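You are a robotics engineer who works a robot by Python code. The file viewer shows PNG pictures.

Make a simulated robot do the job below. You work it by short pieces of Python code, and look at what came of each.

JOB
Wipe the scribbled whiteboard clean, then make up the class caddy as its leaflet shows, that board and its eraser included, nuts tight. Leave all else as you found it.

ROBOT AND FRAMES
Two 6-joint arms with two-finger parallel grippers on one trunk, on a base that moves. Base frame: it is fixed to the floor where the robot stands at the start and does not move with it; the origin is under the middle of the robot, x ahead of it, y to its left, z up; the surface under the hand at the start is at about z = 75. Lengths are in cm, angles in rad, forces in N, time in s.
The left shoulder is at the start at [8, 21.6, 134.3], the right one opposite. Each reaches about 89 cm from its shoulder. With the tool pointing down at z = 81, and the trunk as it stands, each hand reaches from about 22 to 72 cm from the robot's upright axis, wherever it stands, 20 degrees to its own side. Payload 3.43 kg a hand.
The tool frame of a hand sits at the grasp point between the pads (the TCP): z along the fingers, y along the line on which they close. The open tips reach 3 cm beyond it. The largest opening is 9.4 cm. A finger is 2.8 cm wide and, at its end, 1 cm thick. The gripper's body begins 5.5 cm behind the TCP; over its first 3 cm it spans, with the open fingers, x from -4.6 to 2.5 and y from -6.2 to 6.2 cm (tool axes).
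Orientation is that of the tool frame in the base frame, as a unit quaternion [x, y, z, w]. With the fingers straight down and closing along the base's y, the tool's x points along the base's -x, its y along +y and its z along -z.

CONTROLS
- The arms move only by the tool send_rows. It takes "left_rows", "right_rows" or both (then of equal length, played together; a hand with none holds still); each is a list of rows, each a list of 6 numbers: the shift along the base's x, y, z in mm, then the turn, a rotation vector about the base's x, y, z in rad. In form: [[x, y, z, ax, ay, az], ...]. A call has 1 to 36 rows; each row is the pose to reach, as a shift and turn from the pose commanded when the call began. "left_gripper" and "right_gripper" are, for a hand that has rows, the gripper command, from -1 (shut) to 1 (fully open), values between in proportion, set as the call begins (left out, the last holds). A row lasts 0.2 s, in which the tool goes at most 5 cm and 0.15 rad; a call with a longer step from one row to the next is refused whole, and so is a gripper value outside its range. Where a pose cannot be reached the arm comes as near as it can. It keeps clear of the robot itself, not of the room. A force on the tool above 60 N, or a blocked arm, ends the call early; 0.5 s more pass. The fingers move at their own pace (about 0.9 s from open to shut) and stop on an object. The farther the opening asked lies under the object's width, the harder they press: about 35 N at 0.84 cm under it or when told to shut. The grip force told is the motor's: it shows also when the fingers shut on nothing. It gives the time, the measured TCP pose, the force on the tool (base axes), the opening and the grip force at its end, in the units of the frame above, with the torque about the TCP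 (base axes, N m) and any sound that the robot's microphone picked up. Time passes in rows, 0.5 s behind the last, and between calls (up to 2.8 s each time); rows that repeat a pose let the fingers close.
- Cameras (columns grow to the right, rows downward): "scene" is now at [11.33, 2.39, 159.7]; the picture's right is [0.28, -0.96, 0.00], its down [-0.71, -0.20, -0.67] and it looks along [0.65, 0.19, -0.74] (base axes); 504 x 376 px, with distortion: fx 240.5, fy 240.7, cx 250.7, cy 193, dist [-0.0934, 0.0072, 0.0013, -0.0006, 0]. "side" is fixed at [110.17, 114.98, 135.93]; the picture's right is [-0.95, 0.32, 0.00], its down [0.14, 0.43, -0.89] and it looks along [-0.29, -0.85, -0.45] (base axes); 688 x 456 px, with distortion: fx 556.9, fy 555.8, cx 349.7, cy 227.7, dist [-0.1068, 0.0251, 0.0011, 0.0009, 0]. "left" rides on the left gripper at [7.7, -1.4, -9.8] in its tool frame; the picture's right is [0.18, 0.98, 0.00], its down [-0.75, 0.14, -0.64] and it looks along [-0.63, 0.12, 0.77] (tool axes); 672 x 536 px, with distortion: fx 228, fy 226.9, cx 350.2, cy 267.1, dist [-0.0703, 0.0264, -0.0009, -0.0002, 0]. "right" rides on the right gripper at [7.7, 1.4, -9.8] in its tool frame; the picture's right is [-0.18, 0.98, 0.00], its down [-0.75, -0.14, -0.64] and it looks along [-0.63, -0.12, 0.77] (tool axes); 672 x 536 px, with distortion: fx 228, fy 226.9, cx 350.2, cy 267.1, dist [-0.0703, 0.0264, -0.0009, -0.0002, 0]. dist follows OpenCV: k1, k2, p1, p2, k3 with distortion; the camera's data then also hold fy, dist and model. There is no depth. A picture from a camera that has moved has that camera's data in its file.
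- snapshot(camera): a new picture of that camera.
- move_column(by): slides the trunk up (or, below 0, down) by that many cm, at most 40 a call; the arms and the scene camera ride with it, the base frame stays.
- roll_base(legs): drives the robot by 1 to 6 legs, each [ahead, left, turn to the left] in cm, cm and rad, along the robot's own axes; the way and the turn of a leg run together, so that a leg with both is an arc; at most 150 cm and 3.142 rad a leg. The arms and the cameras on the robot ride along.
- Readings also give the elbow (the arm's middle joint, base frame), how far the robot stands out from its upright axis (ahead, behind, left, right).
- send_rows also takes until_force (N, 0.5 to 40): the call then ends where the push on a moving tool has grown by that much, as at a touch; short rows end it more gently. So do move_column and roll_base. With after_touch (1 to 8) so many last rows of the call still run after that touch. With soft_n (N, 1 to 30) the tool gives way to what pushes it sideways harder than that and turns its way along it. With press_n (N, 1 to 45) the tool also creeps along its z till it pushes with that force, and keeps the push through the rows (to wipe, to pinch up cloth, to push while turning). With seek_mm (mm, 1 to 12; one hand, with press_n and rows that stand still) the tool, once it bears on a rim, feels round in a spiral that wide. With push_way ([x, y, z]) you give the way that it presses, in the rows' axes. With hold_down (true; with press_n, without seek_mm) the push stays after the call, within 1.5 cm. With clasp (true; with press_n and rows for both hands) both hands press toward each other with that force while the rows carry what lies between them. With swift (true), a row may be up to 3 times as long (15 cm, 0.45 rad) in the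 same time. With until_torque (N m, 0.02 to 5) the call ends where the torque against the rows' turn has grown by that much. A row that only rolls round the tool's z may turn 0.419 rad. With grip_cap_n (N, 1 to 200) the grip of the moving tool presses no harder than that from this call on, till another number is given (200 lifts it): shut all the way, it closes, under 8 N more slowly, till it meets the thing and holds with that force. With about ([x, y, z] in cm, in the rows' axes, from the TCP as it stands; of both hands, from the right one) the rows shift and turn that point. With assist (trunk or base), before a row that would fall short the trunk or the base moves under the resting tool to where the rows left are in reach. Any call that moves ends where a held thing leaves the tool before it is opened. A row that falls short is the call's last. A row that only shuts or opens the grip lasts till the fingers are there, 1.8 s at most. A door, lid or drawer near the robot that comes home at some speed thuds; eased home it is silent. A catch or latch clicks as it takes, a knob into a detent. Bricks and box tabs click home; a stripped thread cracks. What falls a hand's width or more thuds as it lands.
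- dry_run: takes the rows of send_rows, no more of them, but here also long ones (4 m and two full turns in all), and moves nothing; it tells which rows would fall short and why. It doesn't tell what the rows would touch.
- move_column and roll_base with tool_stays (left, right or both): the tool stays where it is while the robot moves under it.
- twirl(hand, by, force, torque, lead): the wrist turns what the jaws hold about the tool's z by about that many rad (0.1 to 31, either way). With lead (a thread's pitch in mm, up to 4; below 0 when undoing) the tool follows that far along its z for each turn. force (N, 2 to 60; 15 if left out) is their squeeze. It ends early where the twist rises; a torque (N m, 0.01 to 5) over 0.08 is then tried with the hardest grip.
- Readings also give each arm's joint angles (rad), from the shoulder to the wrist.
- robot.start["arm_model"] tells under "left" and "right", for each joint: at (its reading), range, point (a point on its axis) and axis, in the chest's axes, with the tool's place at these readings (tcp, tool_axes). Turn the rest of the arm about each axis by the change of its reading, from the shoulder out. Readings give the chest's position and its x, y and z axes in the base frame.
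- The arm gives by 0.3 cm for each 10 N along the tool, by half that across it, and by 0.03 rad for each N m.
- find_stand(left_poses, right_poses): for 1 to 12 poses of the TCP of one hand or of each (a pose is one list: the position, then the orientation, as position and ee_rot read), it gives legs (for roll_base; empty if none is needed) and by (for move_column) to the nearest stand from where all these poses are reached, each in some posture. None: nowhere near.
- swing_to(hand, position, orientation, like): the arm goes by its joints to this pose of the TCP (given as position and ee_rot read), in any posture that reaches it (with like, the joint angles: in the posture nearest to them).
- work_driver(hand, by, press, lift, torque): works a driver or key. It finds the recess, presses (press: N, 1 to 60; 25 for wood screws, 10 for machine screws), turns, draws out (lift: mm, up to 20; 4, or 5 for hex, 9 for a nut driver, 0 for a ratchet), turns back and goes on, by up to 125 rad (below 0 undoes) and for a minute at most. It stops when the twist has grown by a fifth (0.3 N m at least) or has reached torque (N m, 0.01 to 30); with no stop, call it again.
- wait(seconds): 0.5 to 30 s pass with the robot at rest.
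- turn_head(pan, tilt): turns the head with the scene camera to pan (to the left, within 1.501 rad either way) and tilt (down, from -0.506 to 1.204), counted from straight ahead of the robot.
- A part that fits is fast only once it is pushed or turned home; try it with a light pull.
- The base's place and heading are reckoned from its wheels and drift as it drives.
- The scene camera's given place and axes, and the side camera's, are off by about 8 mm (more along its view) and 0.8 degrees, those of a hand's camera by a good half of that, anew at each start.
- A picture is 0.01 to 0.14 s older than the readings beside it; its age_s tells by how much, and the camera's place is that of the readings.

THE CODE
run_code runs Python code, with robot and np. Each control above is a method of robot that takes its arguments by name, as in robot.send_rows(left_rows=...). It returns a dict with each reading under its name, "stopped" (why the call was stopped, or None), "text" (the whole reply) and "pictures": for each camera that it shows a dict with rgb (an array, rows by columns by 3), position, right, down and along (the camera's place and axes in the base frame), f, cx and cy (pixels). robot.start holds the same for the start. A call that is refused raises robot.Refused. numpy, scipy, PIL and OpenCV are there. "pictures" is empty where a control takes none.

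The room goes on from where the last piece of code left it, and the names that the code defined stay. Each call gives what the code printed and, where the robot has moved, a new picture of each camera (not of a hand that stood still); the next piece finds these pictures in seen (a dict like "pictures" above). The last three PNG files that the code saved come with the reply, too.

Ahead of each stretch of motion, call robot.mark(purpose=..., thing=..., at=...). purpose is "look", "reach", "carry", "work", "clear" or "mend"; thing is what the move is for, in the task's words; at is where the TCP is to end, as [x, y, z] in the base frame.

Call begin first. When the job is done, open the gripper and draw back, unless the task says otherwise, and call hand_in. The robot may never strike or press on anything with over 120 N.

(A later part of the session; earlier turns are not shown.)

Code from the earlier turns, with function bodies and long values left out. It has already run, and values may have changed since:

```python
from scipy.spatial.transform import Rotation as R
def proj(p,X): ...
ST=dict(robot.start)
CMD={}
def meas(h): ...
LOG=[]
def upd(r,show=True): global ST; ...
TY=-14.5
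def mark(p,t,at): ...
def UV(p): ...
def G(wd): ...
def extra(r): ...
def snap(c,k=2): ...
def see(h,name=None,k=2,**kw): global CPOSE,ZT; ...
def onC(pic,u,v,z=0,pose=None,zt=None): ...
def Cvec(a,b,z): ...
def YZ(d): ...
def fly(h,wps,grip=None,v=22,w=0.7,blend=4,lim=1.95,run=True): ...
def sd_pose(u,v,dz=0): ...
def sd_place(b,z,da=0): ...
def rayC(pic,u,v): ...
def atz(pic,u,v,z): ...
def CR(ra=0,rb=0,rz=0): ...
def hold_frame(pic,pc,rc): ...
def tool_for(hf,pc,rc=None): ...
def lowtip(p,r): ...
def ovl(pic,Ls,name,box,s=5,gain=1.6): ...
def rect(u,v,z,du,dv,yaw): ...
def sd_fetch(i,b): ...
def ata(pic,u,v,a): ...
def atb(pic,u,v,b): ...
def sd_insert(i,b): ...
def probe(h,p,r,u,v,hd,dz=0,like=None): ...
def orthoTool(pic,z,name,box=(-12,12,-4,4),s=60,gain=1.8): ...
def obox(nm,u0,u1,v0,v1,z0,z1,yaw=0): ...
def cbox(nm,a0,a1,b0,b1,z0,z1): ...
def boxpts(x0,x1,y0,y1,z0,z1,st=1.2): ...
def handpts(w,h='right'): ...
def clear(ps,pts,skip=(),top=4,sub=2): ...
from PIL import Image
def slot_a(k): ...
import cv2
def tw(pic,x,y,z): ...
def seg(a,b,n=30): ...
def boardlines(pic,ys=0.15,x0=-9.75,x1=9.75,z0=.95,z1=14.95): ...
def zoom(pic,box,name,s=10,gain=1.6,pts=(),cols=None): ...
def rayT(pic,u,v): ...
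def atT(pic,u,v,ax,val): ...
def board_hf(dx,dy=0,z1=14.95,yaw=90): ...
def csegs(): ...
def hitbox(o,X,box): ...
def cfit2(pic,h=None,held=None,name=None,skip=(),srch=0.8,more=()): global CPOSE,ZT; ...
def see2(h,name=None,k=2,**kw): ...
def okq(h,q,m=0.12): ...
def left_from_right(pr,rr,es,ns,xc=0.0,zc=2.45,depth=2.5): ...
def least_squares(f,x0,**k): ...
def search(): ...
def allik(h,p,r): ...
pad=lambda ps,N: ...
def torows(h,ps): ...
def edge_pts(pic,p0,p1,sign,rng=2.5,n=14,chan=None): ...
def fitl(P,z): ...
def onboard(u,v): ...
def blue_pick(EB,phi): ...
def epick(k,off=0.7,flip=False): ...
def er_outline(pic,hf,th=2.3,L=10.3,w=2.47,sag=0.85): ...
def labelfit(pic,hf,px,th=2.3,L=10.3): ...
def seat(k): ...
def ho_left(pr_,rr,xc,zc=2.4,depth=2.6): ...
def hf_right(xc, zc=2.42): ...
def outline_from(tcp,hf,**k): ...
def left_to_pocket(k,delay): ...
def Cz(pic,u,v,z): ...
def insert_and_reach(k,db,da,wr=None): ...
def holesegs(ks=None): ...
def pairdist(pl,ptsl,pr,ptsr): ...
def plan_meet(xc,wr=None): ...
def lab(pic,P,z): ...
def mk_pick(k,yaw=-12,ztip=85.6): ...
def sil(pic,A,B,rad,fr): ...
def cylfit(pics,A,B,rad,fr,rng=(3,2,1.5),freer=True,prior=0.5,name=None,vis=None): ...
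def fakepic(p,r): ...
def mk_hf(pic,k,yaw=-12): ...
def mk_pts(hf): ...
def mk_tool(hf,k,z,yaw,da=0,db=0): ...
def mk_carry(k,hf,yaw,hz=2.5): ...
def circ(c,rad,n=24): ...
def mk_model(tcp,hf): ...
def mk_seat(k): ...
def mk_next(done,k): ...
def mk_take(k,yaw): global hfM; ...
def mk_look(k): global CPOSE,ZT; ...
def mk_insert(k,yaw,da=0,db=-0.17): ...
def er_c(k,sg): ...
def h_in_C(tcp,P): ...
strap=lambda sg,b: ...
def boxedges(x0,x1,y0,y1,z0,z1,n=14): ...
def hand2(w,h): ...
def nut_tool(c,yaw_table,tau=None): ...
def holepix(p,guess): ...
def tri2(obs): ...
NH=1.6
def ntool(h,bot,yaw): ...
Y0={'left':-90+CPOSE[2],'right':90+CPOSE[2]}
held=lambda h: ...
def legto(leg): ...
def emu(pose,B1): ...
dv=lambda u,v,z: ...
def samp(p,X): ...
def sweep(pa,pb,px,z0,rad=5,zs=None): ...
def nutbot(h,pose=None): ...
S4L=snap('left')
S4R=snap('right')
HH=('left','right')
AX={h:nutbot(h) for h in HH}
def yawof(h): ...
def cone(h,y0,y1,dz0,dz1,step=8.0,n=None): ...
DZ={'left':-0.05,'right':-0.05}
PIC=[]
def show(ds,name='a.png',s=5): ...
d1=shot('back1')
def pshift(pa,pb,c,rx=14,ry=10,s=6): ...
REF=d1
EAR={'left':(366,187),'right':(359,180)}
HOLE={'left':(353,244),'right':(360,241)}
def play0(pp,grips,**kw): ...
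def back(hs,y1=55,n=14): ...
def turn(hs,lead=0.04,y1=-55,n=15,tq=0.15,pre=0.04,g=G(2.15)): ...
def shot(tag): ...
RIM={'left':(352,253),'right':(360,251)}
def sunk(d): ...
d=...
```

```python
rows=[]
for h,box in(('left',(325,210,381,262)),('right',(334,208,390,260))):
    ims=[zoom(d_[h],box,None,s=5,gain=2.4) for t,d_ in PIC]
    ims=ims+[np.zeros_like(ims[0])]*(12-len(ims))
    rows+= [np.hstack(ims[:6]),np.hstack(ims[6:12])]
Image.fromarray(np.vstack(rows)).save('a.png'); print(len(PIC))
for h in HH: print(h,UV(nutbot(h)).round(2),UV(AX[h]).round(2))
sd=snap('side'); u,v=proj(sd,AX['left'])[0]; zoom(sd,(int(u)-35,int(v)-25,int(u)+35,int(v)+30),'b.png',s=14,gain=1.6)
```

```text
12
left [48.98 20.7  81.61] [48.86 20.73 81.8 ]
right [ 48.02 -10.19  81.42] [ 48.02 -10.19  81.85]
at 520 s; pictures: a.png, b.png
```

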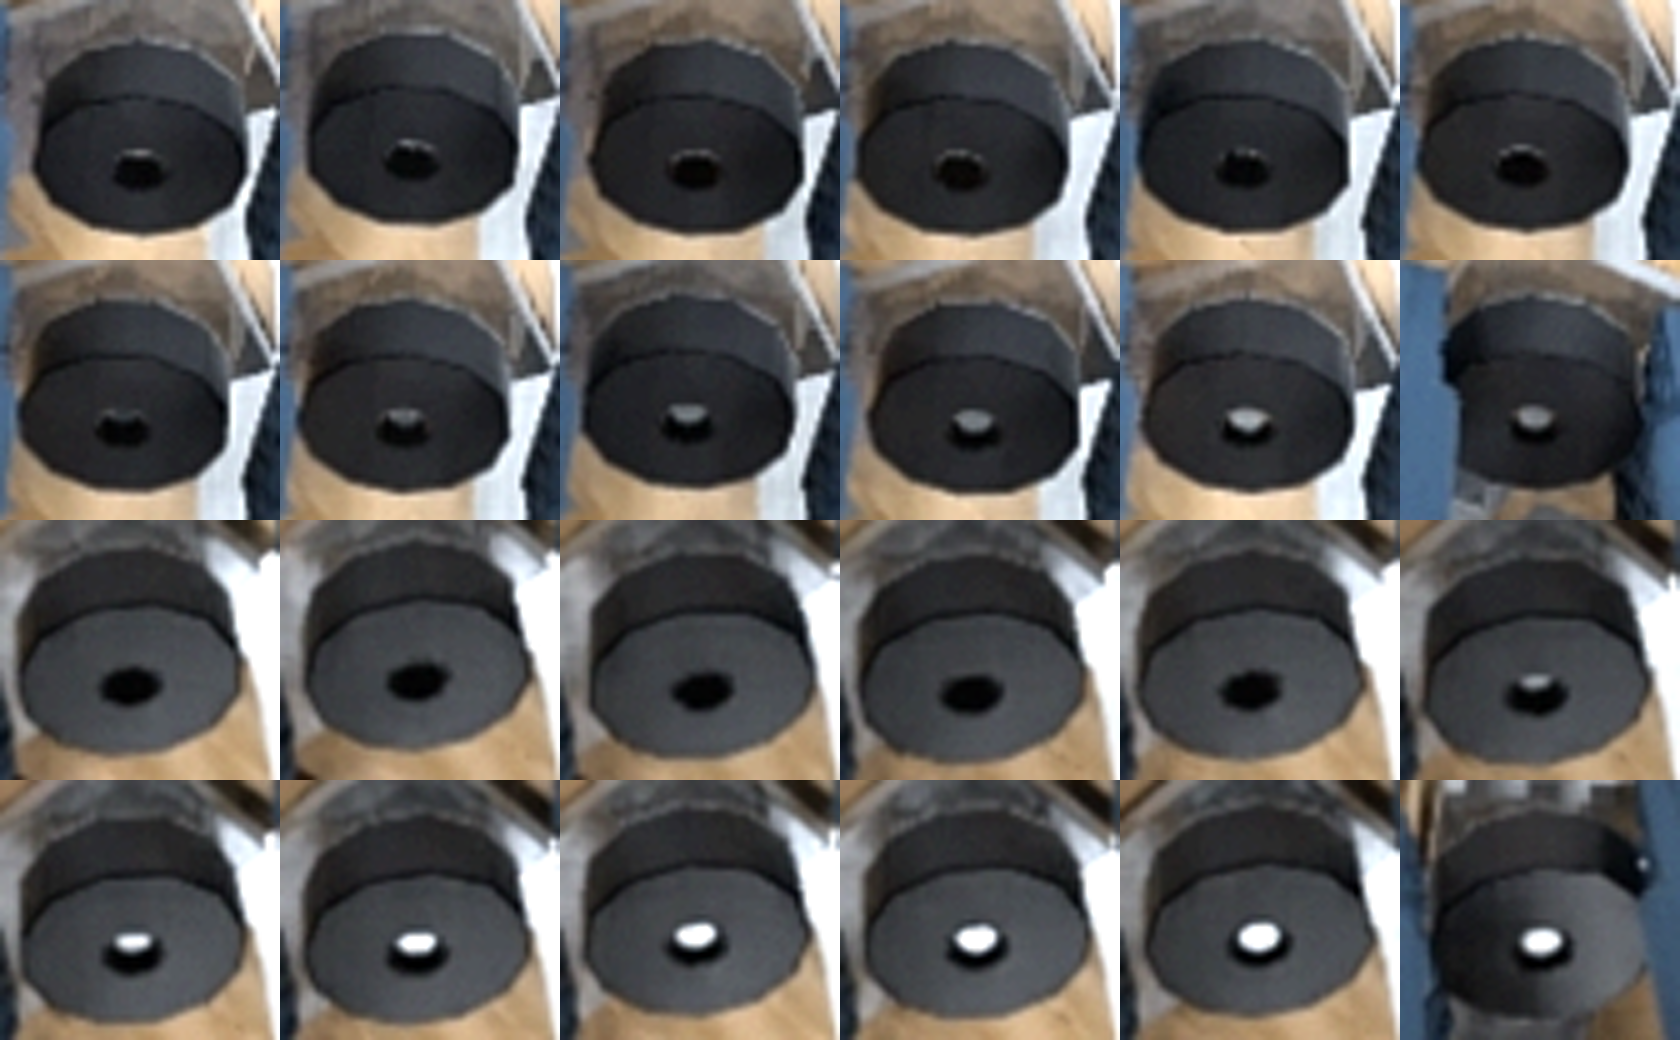

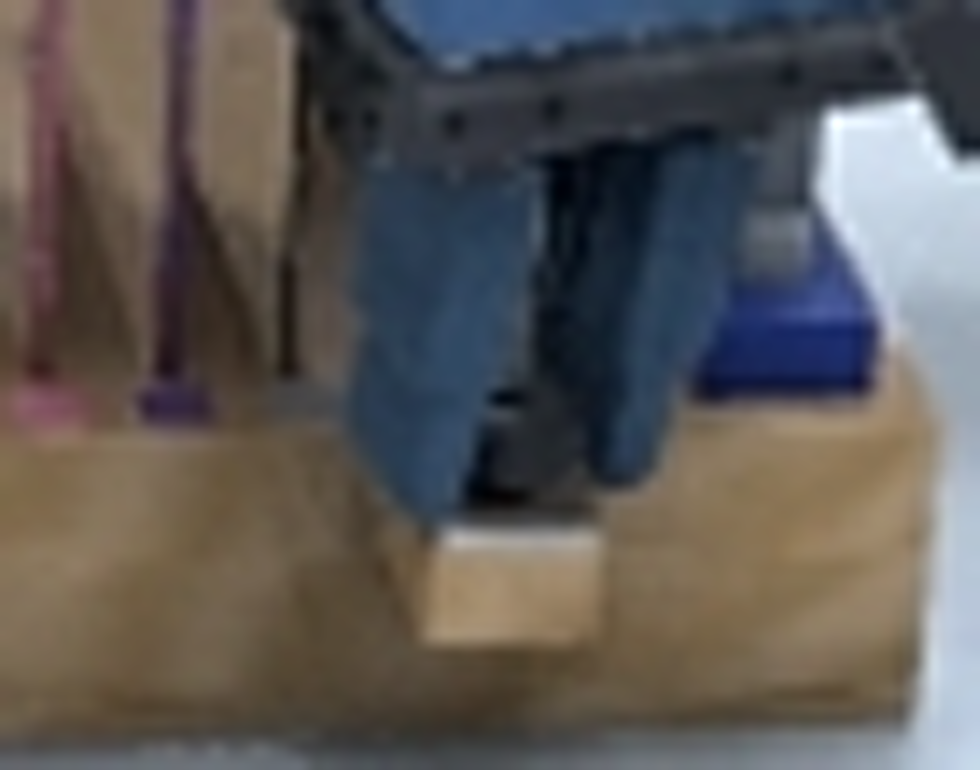

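```python
for h in HH:
    nb=nutbot(h,CMD[h]); DZ[h]=nb[2]-AX[h][2]; AX[h][:2]=0.5*(AX[h][:2]+nb[:2])
print(DZ)
r=turn(HH,lead=0.02,n=20,tq=0.4,pre=0.0,g=-1)
show([shot('x')],s=6)
```

```text
{'left': np.float64(-0.19405815548337557), 'right': np.float64(-0.42772766162258335)}
t 521.3 left yaw 12 F[0.1 0.5 1.2] Tz 0.00 w 2.61 g 33.9 | right yaw 13 F[ 0.3 -0.9  1.3] Tz -0.02 w 2.58 g 34.1
  | stopped in row 5 (right hand): the torque grew by the amount asked; the commanded pose is now the measured one
at 521 s; pictures: scene, right, left, side, a.png
```

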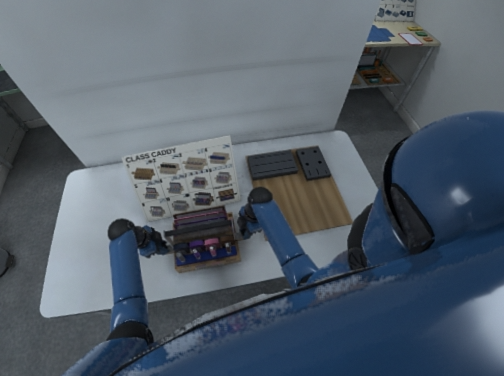

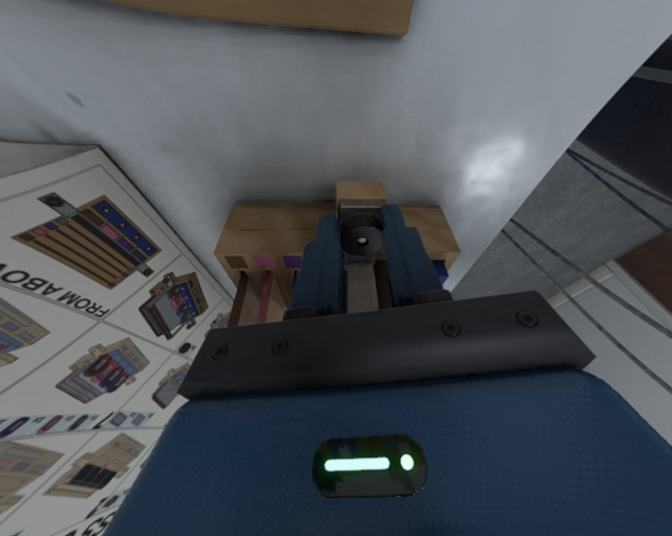

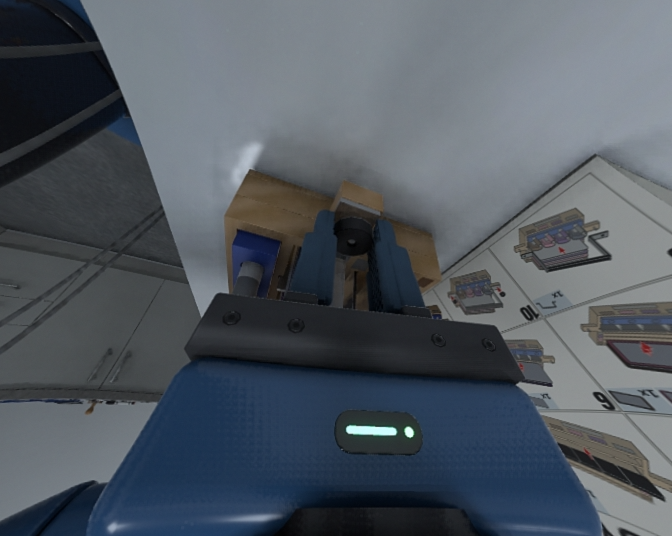

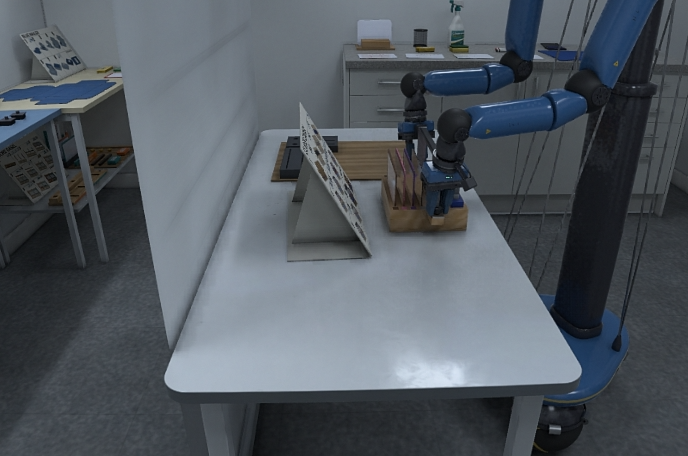

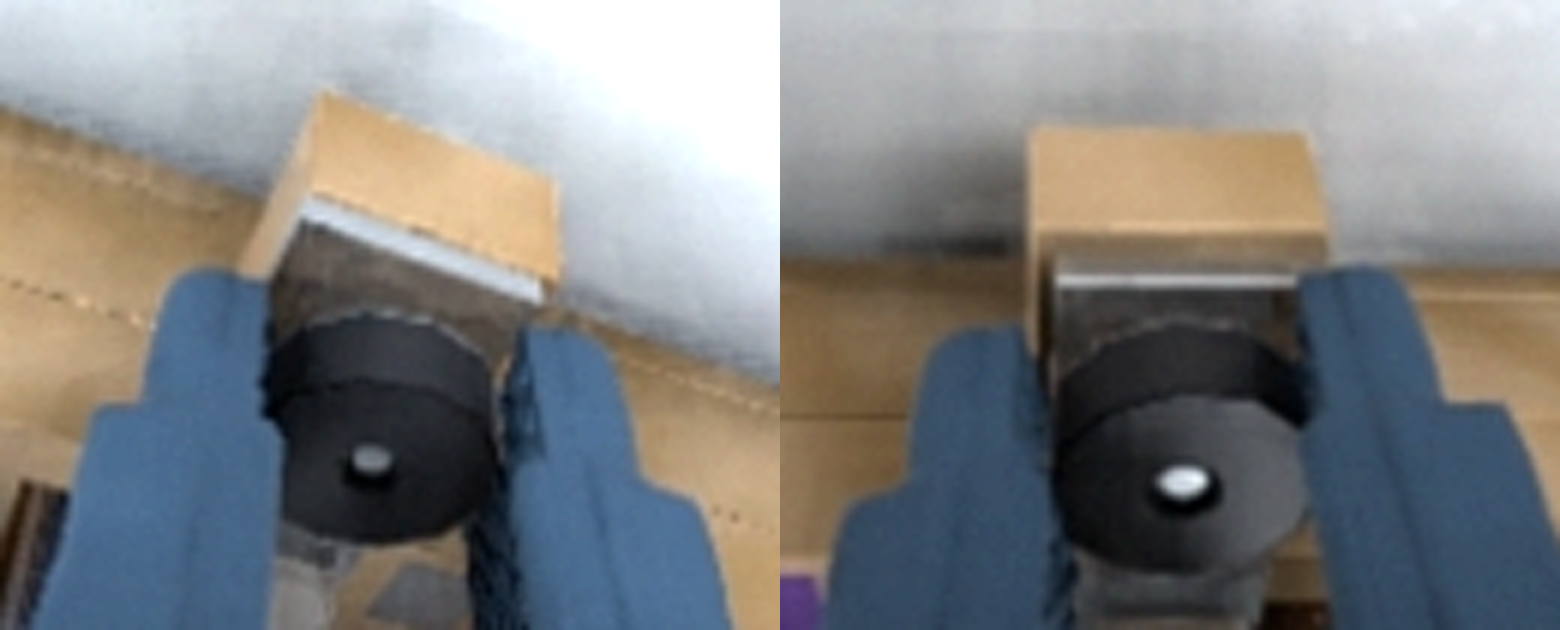

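```python
h='left'; nb=nutbot(h,CMD[h]); DZ[h]=0.5*(DZ[h]+nb[2]-AX[h][2]); AX[h][:2]=0.5*(AX[h][:2]+nb[:2]); print(DZ)
mark('work','left thumb nut',CMD['left'][0])
L=('left',)
r=turn(L,lead=0.02,n=10,tq=0.15,pre=0.02)
for i in range(4):
    if r['stopped']: break
    DZ[h]-=0.025
    r=back(L); d=shot('b')
    r=turn(L,lead=0.03,pre=0.02)
show([shot('x')],s=6); print(DZ)
```

```text
{'left': np.float64(-0.19330259360315694), 'right': np.float64(-0.42772766162258335)}
t 523.9 left yaw -55 F[-1.1  0.2  0.4] Tz 0.01 w 2.62 g 18.2 | right yaw 13 F[-0.6  0.5  1.8] Tz -0.02 w 2.58 g 33.7
t 528.0 left yaw 55 F[-0.  -0.7  0.7] Tz -0.01 w 3.49 g 0.0 | right yaw 13 F[-1.3  0.4  1.8] Tz 0.03 w 2.58 g 33.8
t 532.1 left yaw -55 F[2.8 0.4 1.9] Tz 0.06 w 2.64 g 18.2 | right yaw 13 F[-0.1  0.5  1.6] Tz 0.00 w 2.58 g 34.0
t 535.8 left yaw 55 F[-0.2  0.  -0.4] Tz 0.03 w 3.52 g 0.0 | right yaw 13 F[-0.7  0.2  1.4] Tz 0.00 w 2.58 g 33.9
t 538.2 left yaw 20 F[-0.5 -0.2  0. ] Tz -0.06 w 2.6 g 16.7 | right yaw 13 F[-0.2  0.8  1.6] Tz -0.01 w 2.58 g 33.5
  | stopped in row 7 (left hand): the torque grew by the amount asked; the commanded pose is now the measured one
{'left': np.float64(-0.24330259360315692), 'right': np.float64(-0.42772766162258335)}
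at 538 s; pictures: scene, left, side, a.png
```

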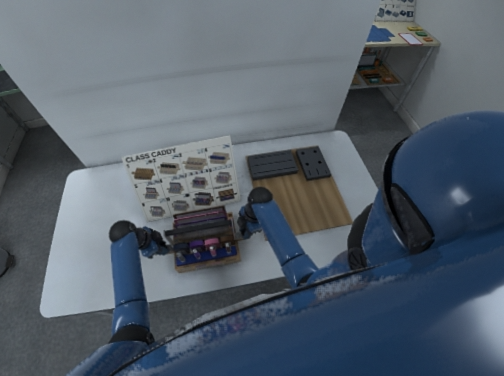

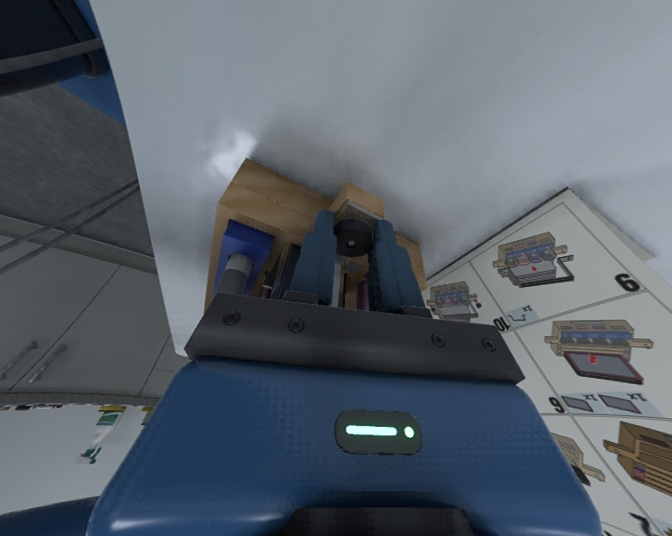

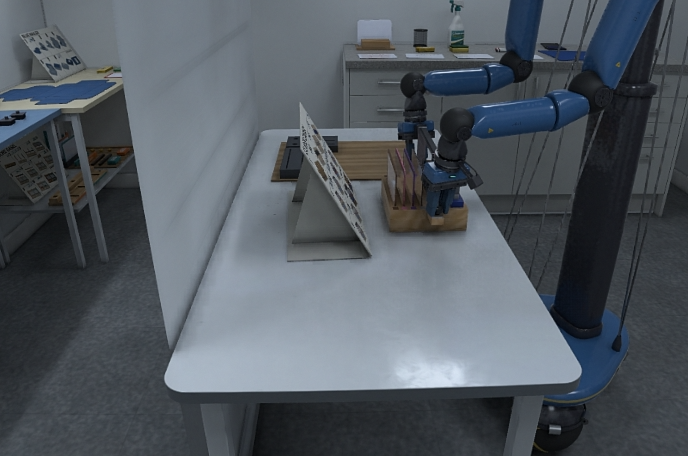

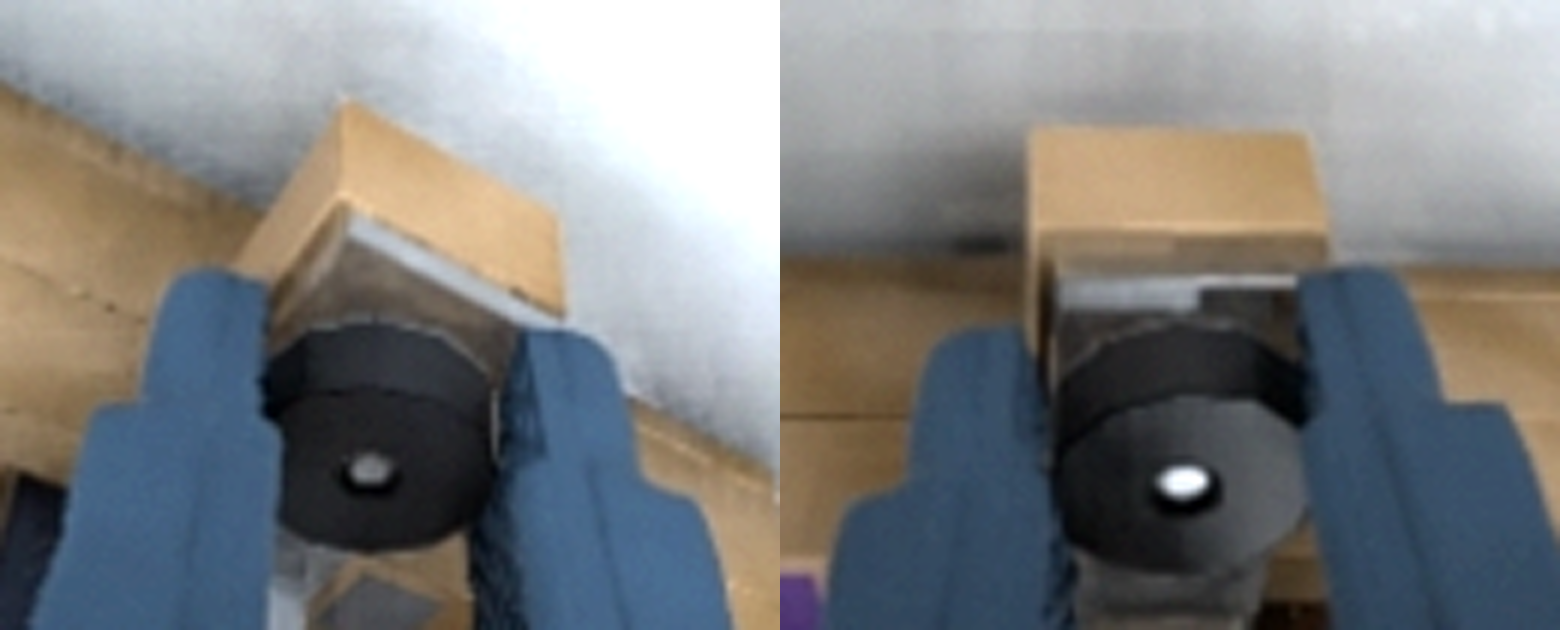

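```python
for h in HH:
    nb=nutbot(h,CMD[h]); AX[h][:2]=nb[:2]; DZ[h]=nb[2]-AX[h][2]
    y=yawof(h); mark('work',h+' thumb nut',CMD[h][0])
    r=turn((h,),lead=0.0,y1=y-36,n=19,tq=0.6,pre=0.0,g=-1); print(h,'turned',round(y-yawof(h),1))
show([shot('x')],s=6)
```

```text
t 543.5 left yaw -16 F[ 3.3 -0.4 -0.2] Tz 0.17 w 2.57 g 34.1 | right yaw 13 F[-1.3  0.8  1.4] Tz -0.03 w 2.58 g 33.8
left turned 36.0
t 544.7 left yaw -16 F[-2.2  1.1  8.9] Tz 0.05 w 2.57 g 33.8 | right yaw 11 F[0.1 1.3 0.5] Tz -0.01 w 2.58 g 33.6
  | stopped in row 5 (right hand): the torque grew by the amount asked; the commanded pose is now the measured one
right turned 2.4
at 545 s; pictures: scene, left, side, a.png
```

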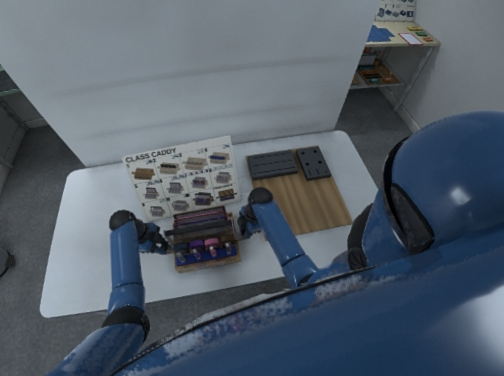

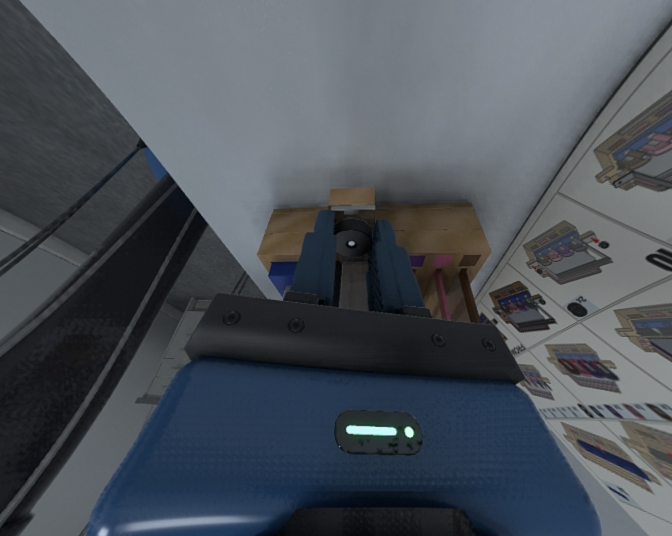

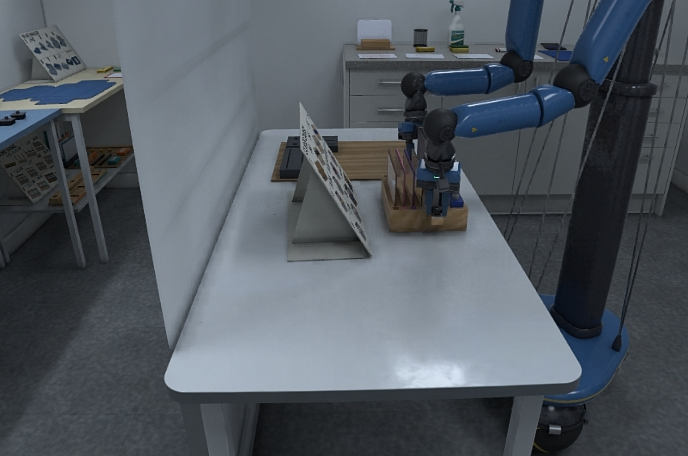

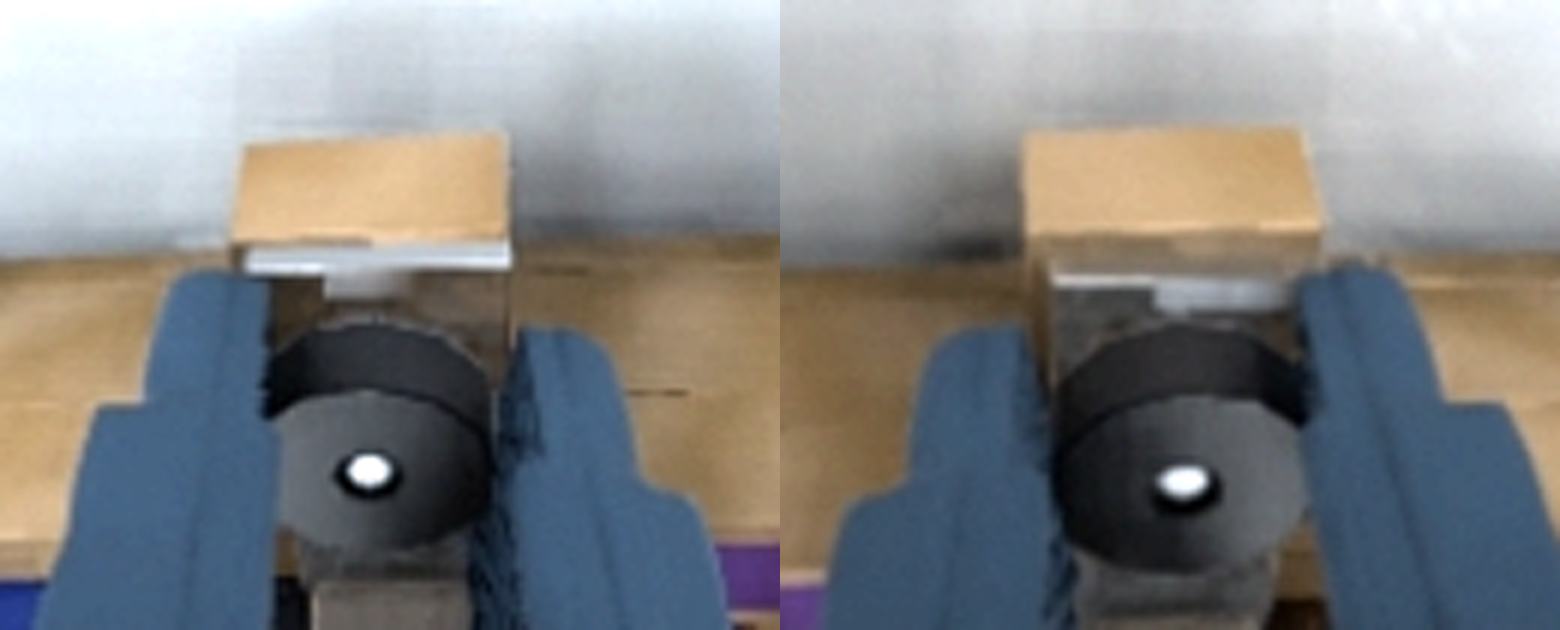

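```python
h='left'; DZ[h]+=0.1; mark('work','left thumb nut',CMD[h][0])
for y1 in(-28,-41,-54):
    r=turn((h,),lead=0.0,y1=y1,n=7,tq=0.5,pre=0.0,g=-1); print(np.round(ST['left_torque'],2),ST['chest position'])
    if r['stopped']: break
show([shot('x')],s=6)
```

```text
t 547.5 left yaw -28 F[-1.8  0.2 -1.8] Tz 0.19 w 2.57 g 33.9 | right yaw 11 F[-1.7 -0.   1.8] Tz -0.02 w 2.58 g 34.4
[0.12 0.01 0.19] [2.59, -3.96, 145.47]
t 549.7 left yaw -41 F[ 2.6 -2.8 -2.9] Tz 0.20 w 2.57 g 34.3 | right yaw 11 F[-2.4  1.   1.2] Tz 0.01 w 2.58 g 34.1
[0.25 0.   0.2 ] [2.6, -3.98, 145.47]
t 552.2 left yaw -54 F[ 2.  -0.3 -3.2] Tz 0.25 w 2.58 g 34.5 | right yaw 11 F[0.2 0.5 1.3] Tz 0.03 w 2.58 g 34.1
[ 0.09 -0.12  0.25] [2.62, -3.97, 145.47]
at 552 s; pictures: scene, left, side, a.png
```

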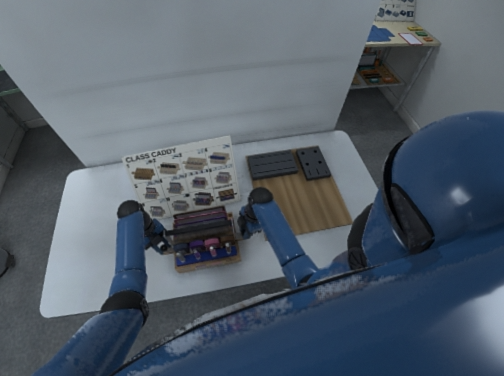

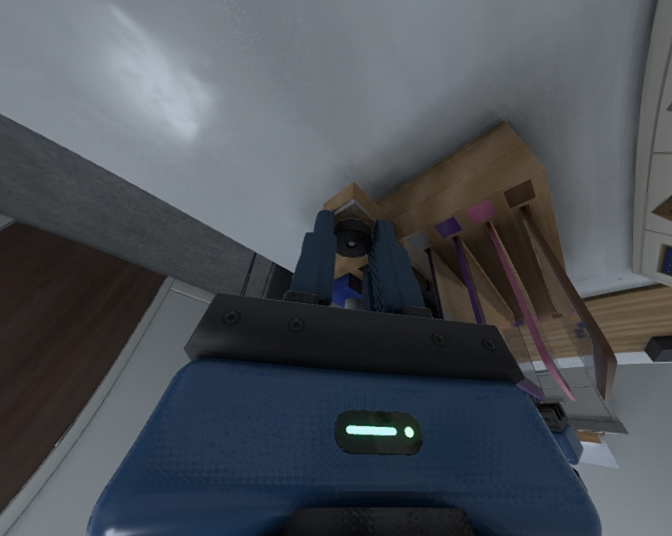

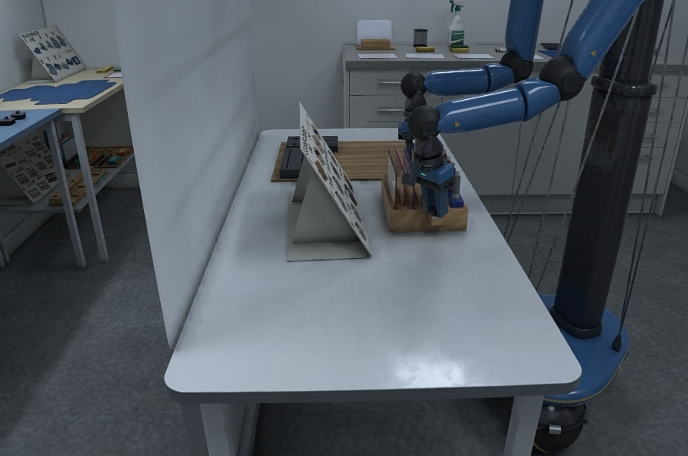

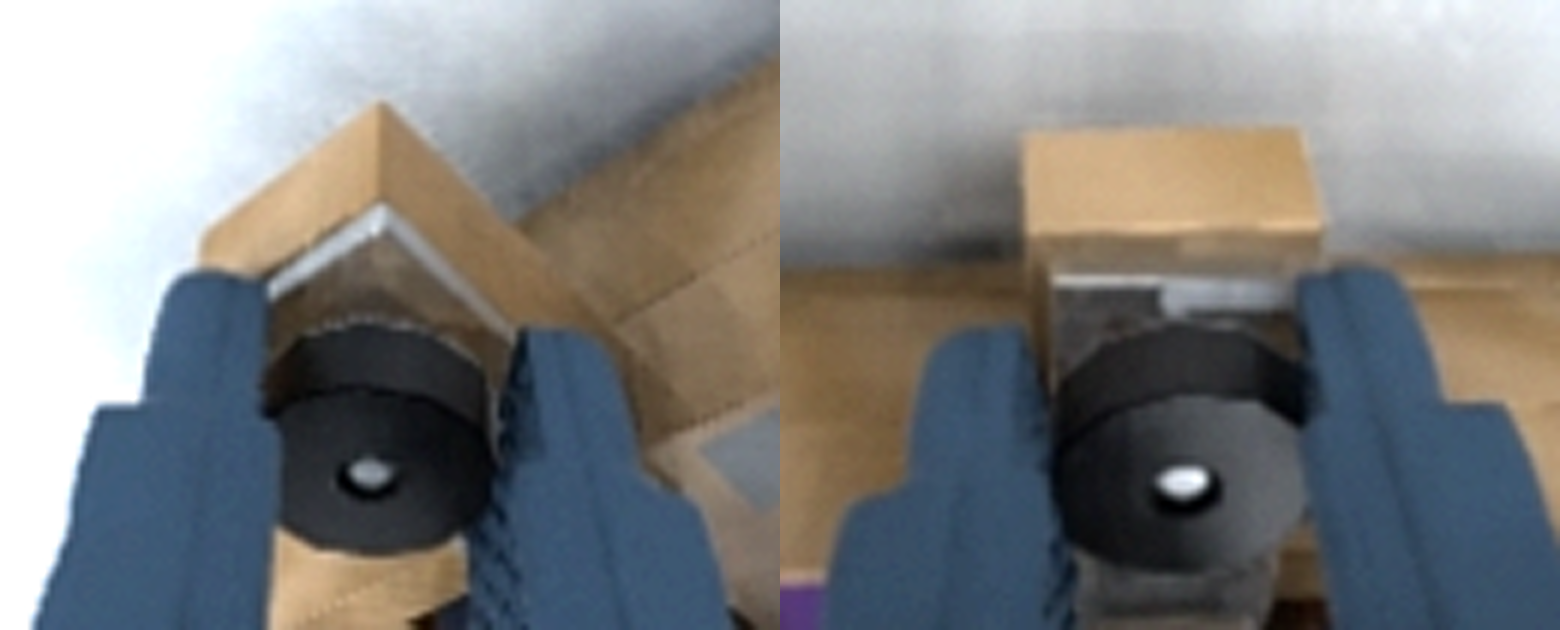

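```python
print([ (i,t) for i,(t,_) in enumerate(PIC)])
sel=[PIC[i][1] for i in(-4,-3,-2,-1)] 
sel=[d_ for t,d_ in PIC if t=='x'][-4:]
top=np.hstack([zoom(d_['left'],(328,212,376,262),None,s=9,gain=2.6) for d_ in sel])
bot=np.hstack([zoom(d_['right'],(338,210,386,260),None,s=9,gain=2.6) for d_ in sel])
Image.fromarray(np.vstack([top,bot])).save('a.png')
d_=sel[-2]
Image.fromarray(np.hstack([zoom(d_['left'],(341,234,363,252),None,s=34,gain=1.3),zoom(d_['right'],(351,231,373,249),None,s=34,gain=1.3)])).save('b.png')
print([l for l in LOG[-12:] if 'sound' in l or 'crack' in l])
print(LOG[-1][:1500])
```

```text
[(0, 'back1'), (1, 'b'), (2, 'b'), (3, 'b'), (4, 'b'), (5, 'b'), (6, 'b'), (7, 'b'), (8, 'b'), (9, 'b'), (10, 'b'), (11, 'x'), (12, 'x'), (13, 'b'), (14, 'b'), (15, 'x'), (16, 'x'), (17, 'x')]
[]
taken
at 552 s; pictures: a.png, b.png
```

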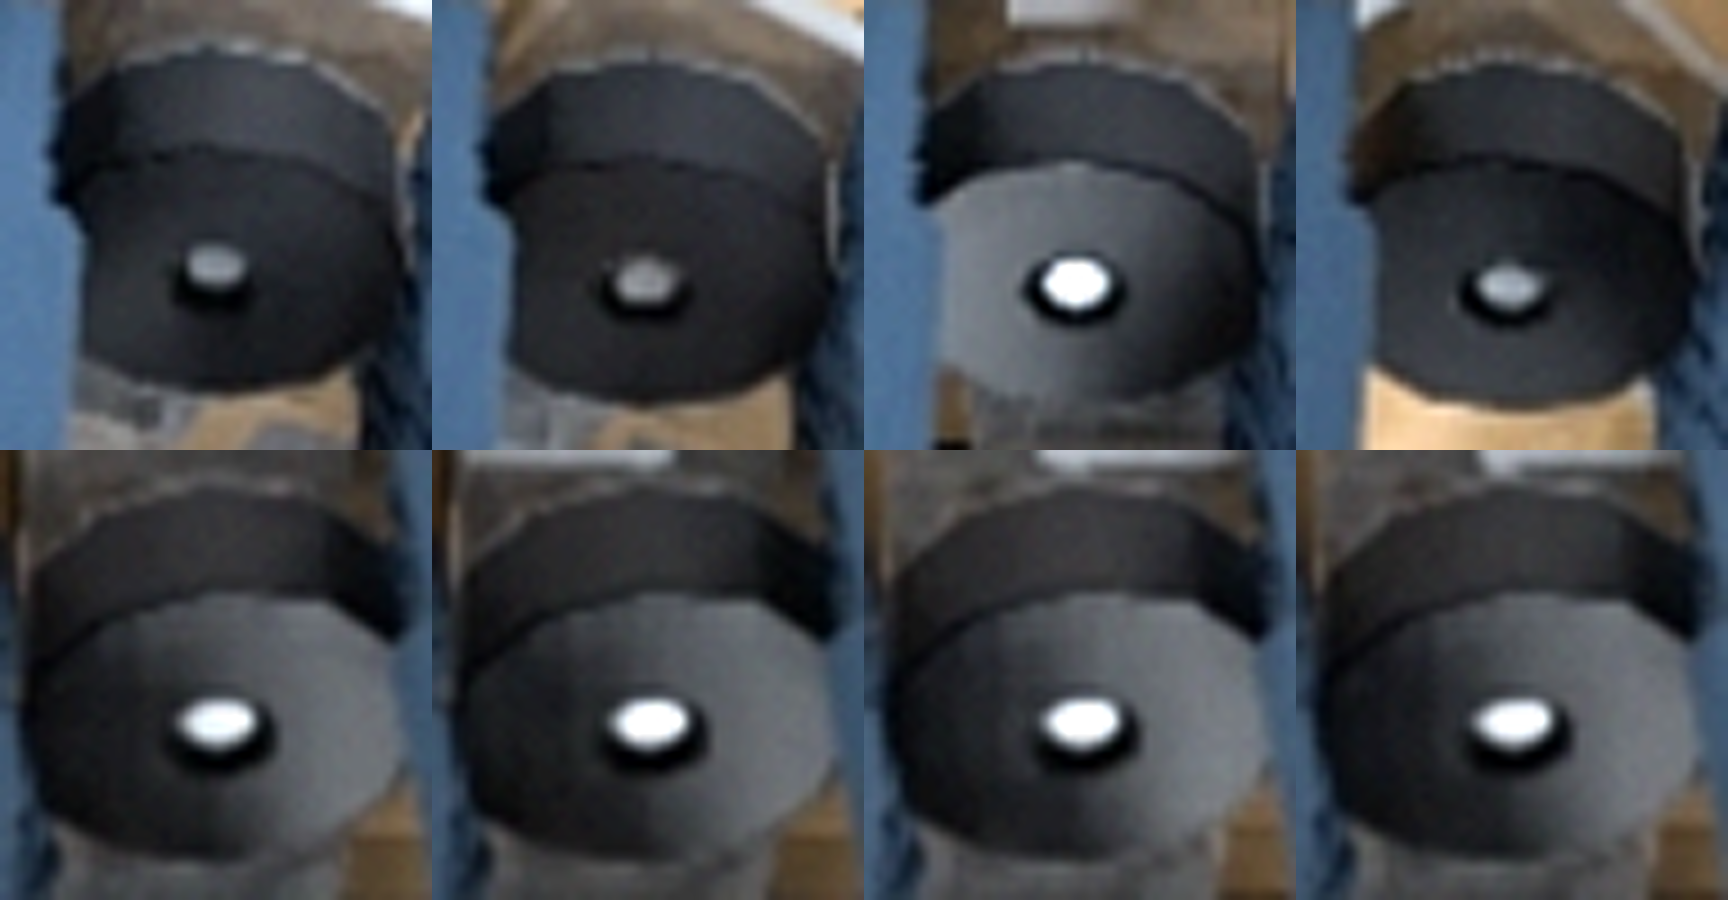

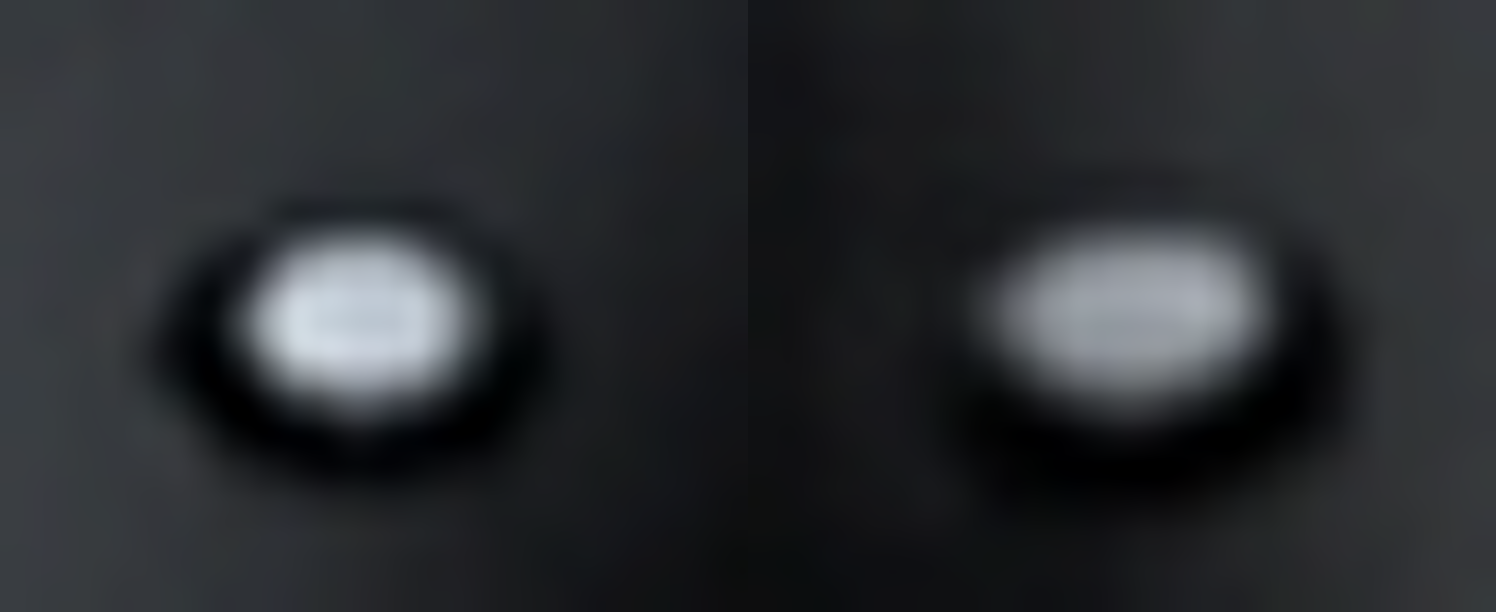

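```python
h='left'; DZ[h]-=0.1
r=back(L); d=shot('b')
r=turn(L,lead=0.03,y1=0,n=14,tq=0.55,pre=0.0,g=-1); print(np.round(ST['left_torque'],2))
if not r['stopped']:
    DZ[h]-=0.02
    r=turn(L,lead=0.01,y1=-55,n=16,tq=max(0.15,0.6-ST['left_torque'][2]),pre=0.0,g=-1); print(np.round(ST['left_torque'],2))
show([d,shot('x')],s=6)
```

```text
t 556.4 left yaw 55 F[ 0.7 -0.6 -0.1] Tz 0.02 w 3.59 g 0.1 | right yaw 11 F[1.2 1.8 1.5] Tz 0.01 w 2.58 g 34.4
t 562.2 left yaw 5 F[-1.2  1.   0.5] Tz -0.50 w 2.56 g 34.6 | right yaw 11 F[-1.2  0.5  0.9] Tz -0.01 w 2.58 g 34.3
  | stopped in row 15 (left hand): the torque grew by the amount asked; the commanded pose is now the measured one
[ 0.12 -0.08 -0.5 ]
at 562 s; pictures: scene, left, side, a.png
```

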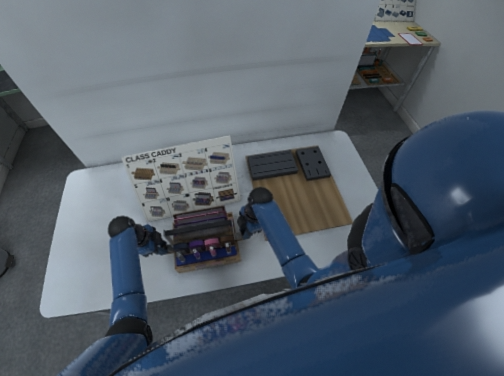

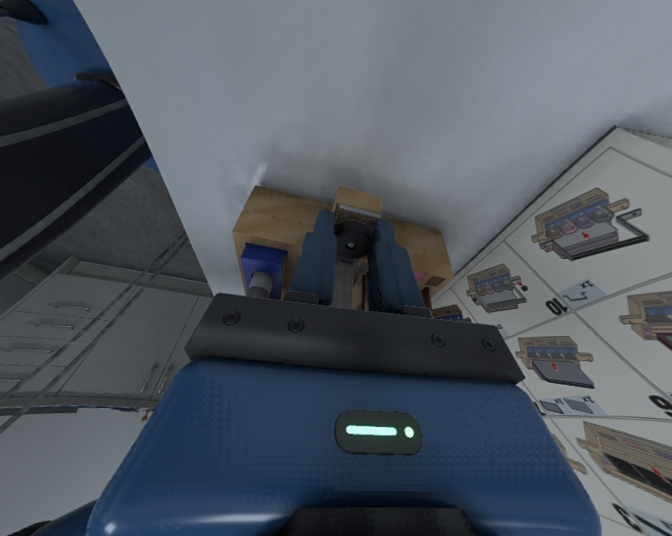

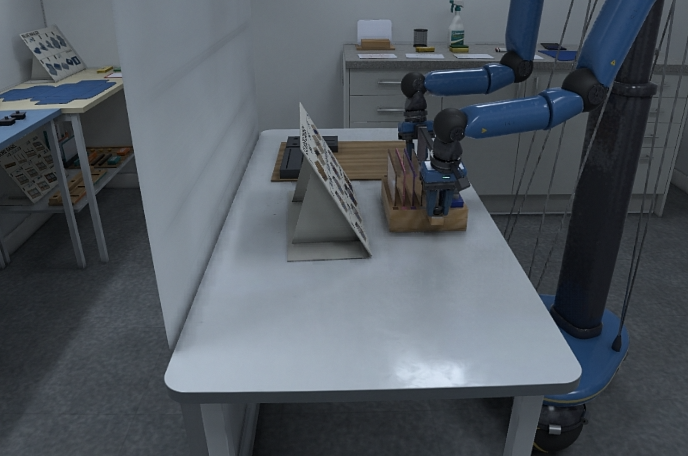

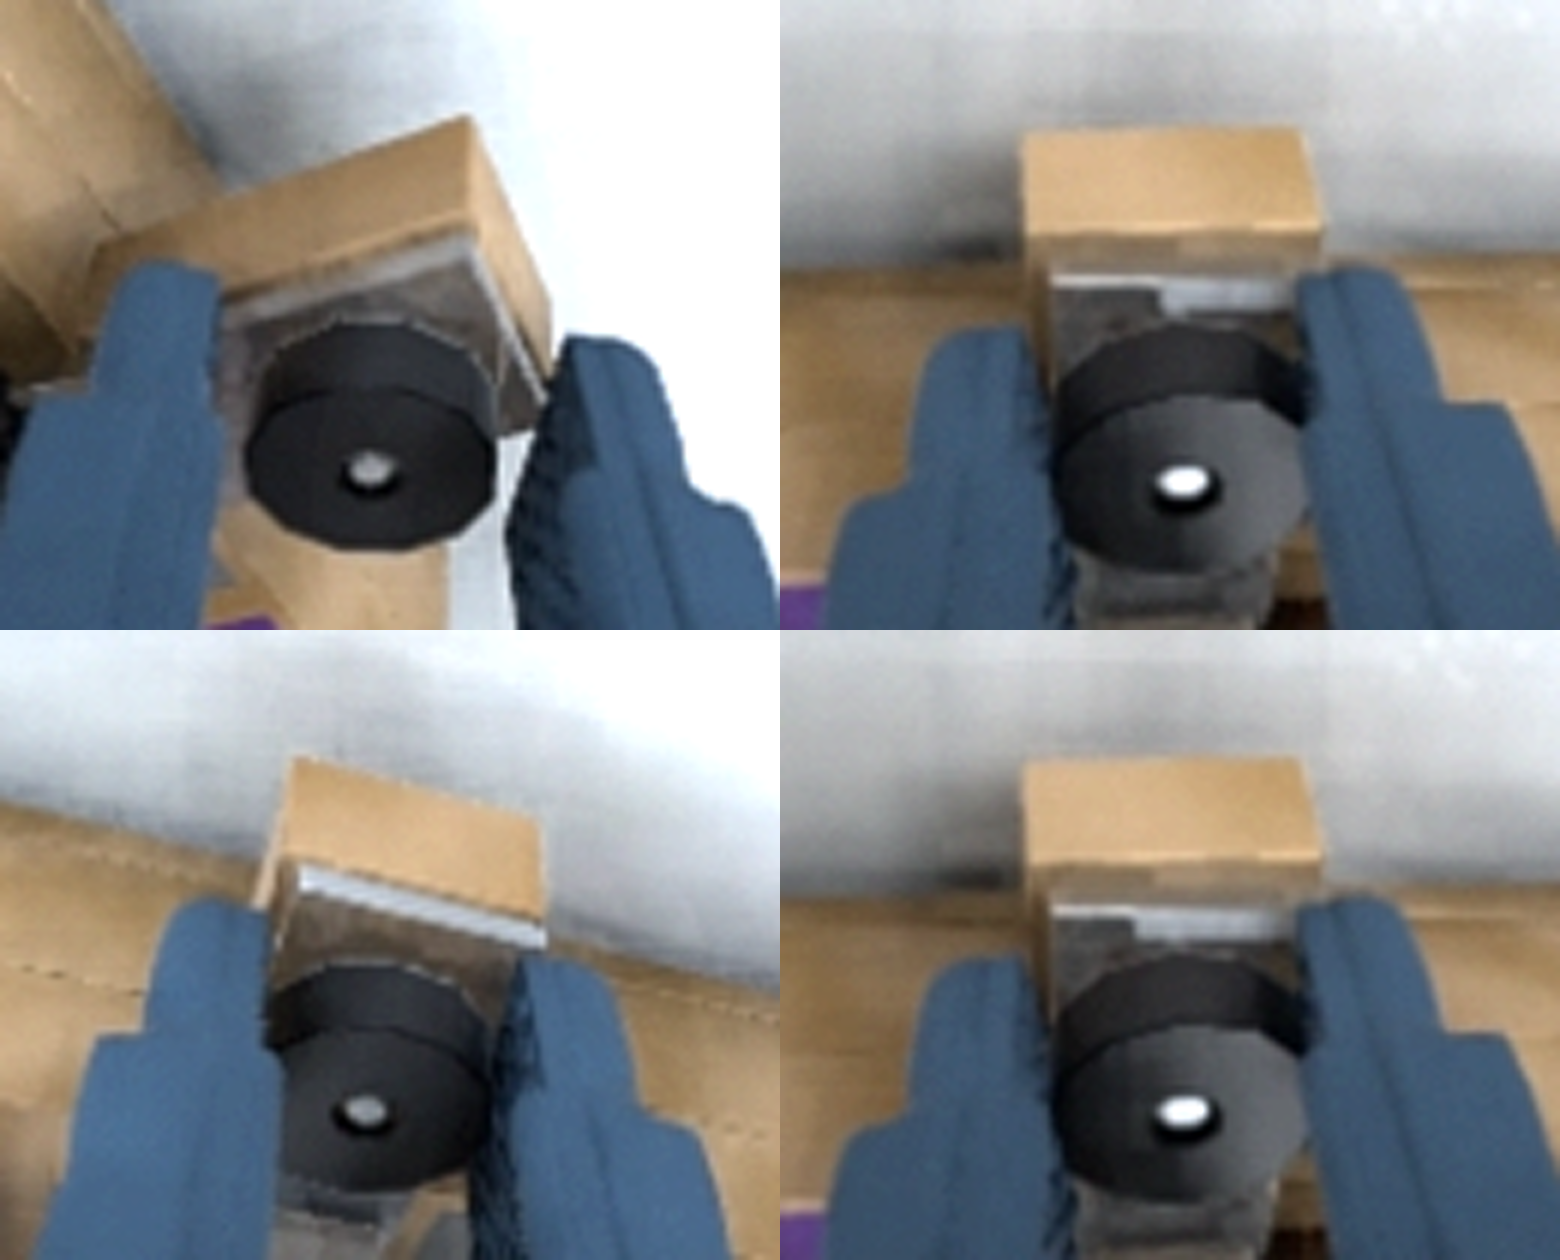

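```python
def snug(dd):
    pp={}
    for h,dy in dd.items():
        p,r_=CMD[h]; c=nutbot(h,CMD[h])
        pp[h]=[(c+R.from_euler('z',-dy*f,degrees=True).apply(p-c),R.from_euler('z',-dy*f,degrees=True)*r_) for f in(.25,.5,.75,1)]
    r=play0(pp,{}); print({h:(np.round(ST[h+'_torque'],2),round(float((np.degrees(np.arctan2(*(-meas(h)[1].apply([1,0,0]))[1::-1]))-TY-Y0[h]+180)%360-180),1)) for h in HH}); return r
mark('work','thumb nuts',CMD['left'][0])
r=snug({'left':7,'right':4})
```

```text
t 563.4 left yaw -2 F[-1.6 -0.5  1.4] Tz 0.32 w 2.63 g 34.6 | right yaw 7 F[-0.3  0.7  0.4] Tz 0.14 w 2.55 g 34.4
{'left': (array([ 0.09, -0.05,  0.32]), -0.2), 'right': (array([-0.06,  0.02,  0.14]), 7.1)}
at 563 s; pictures: scene, right, left, side
```

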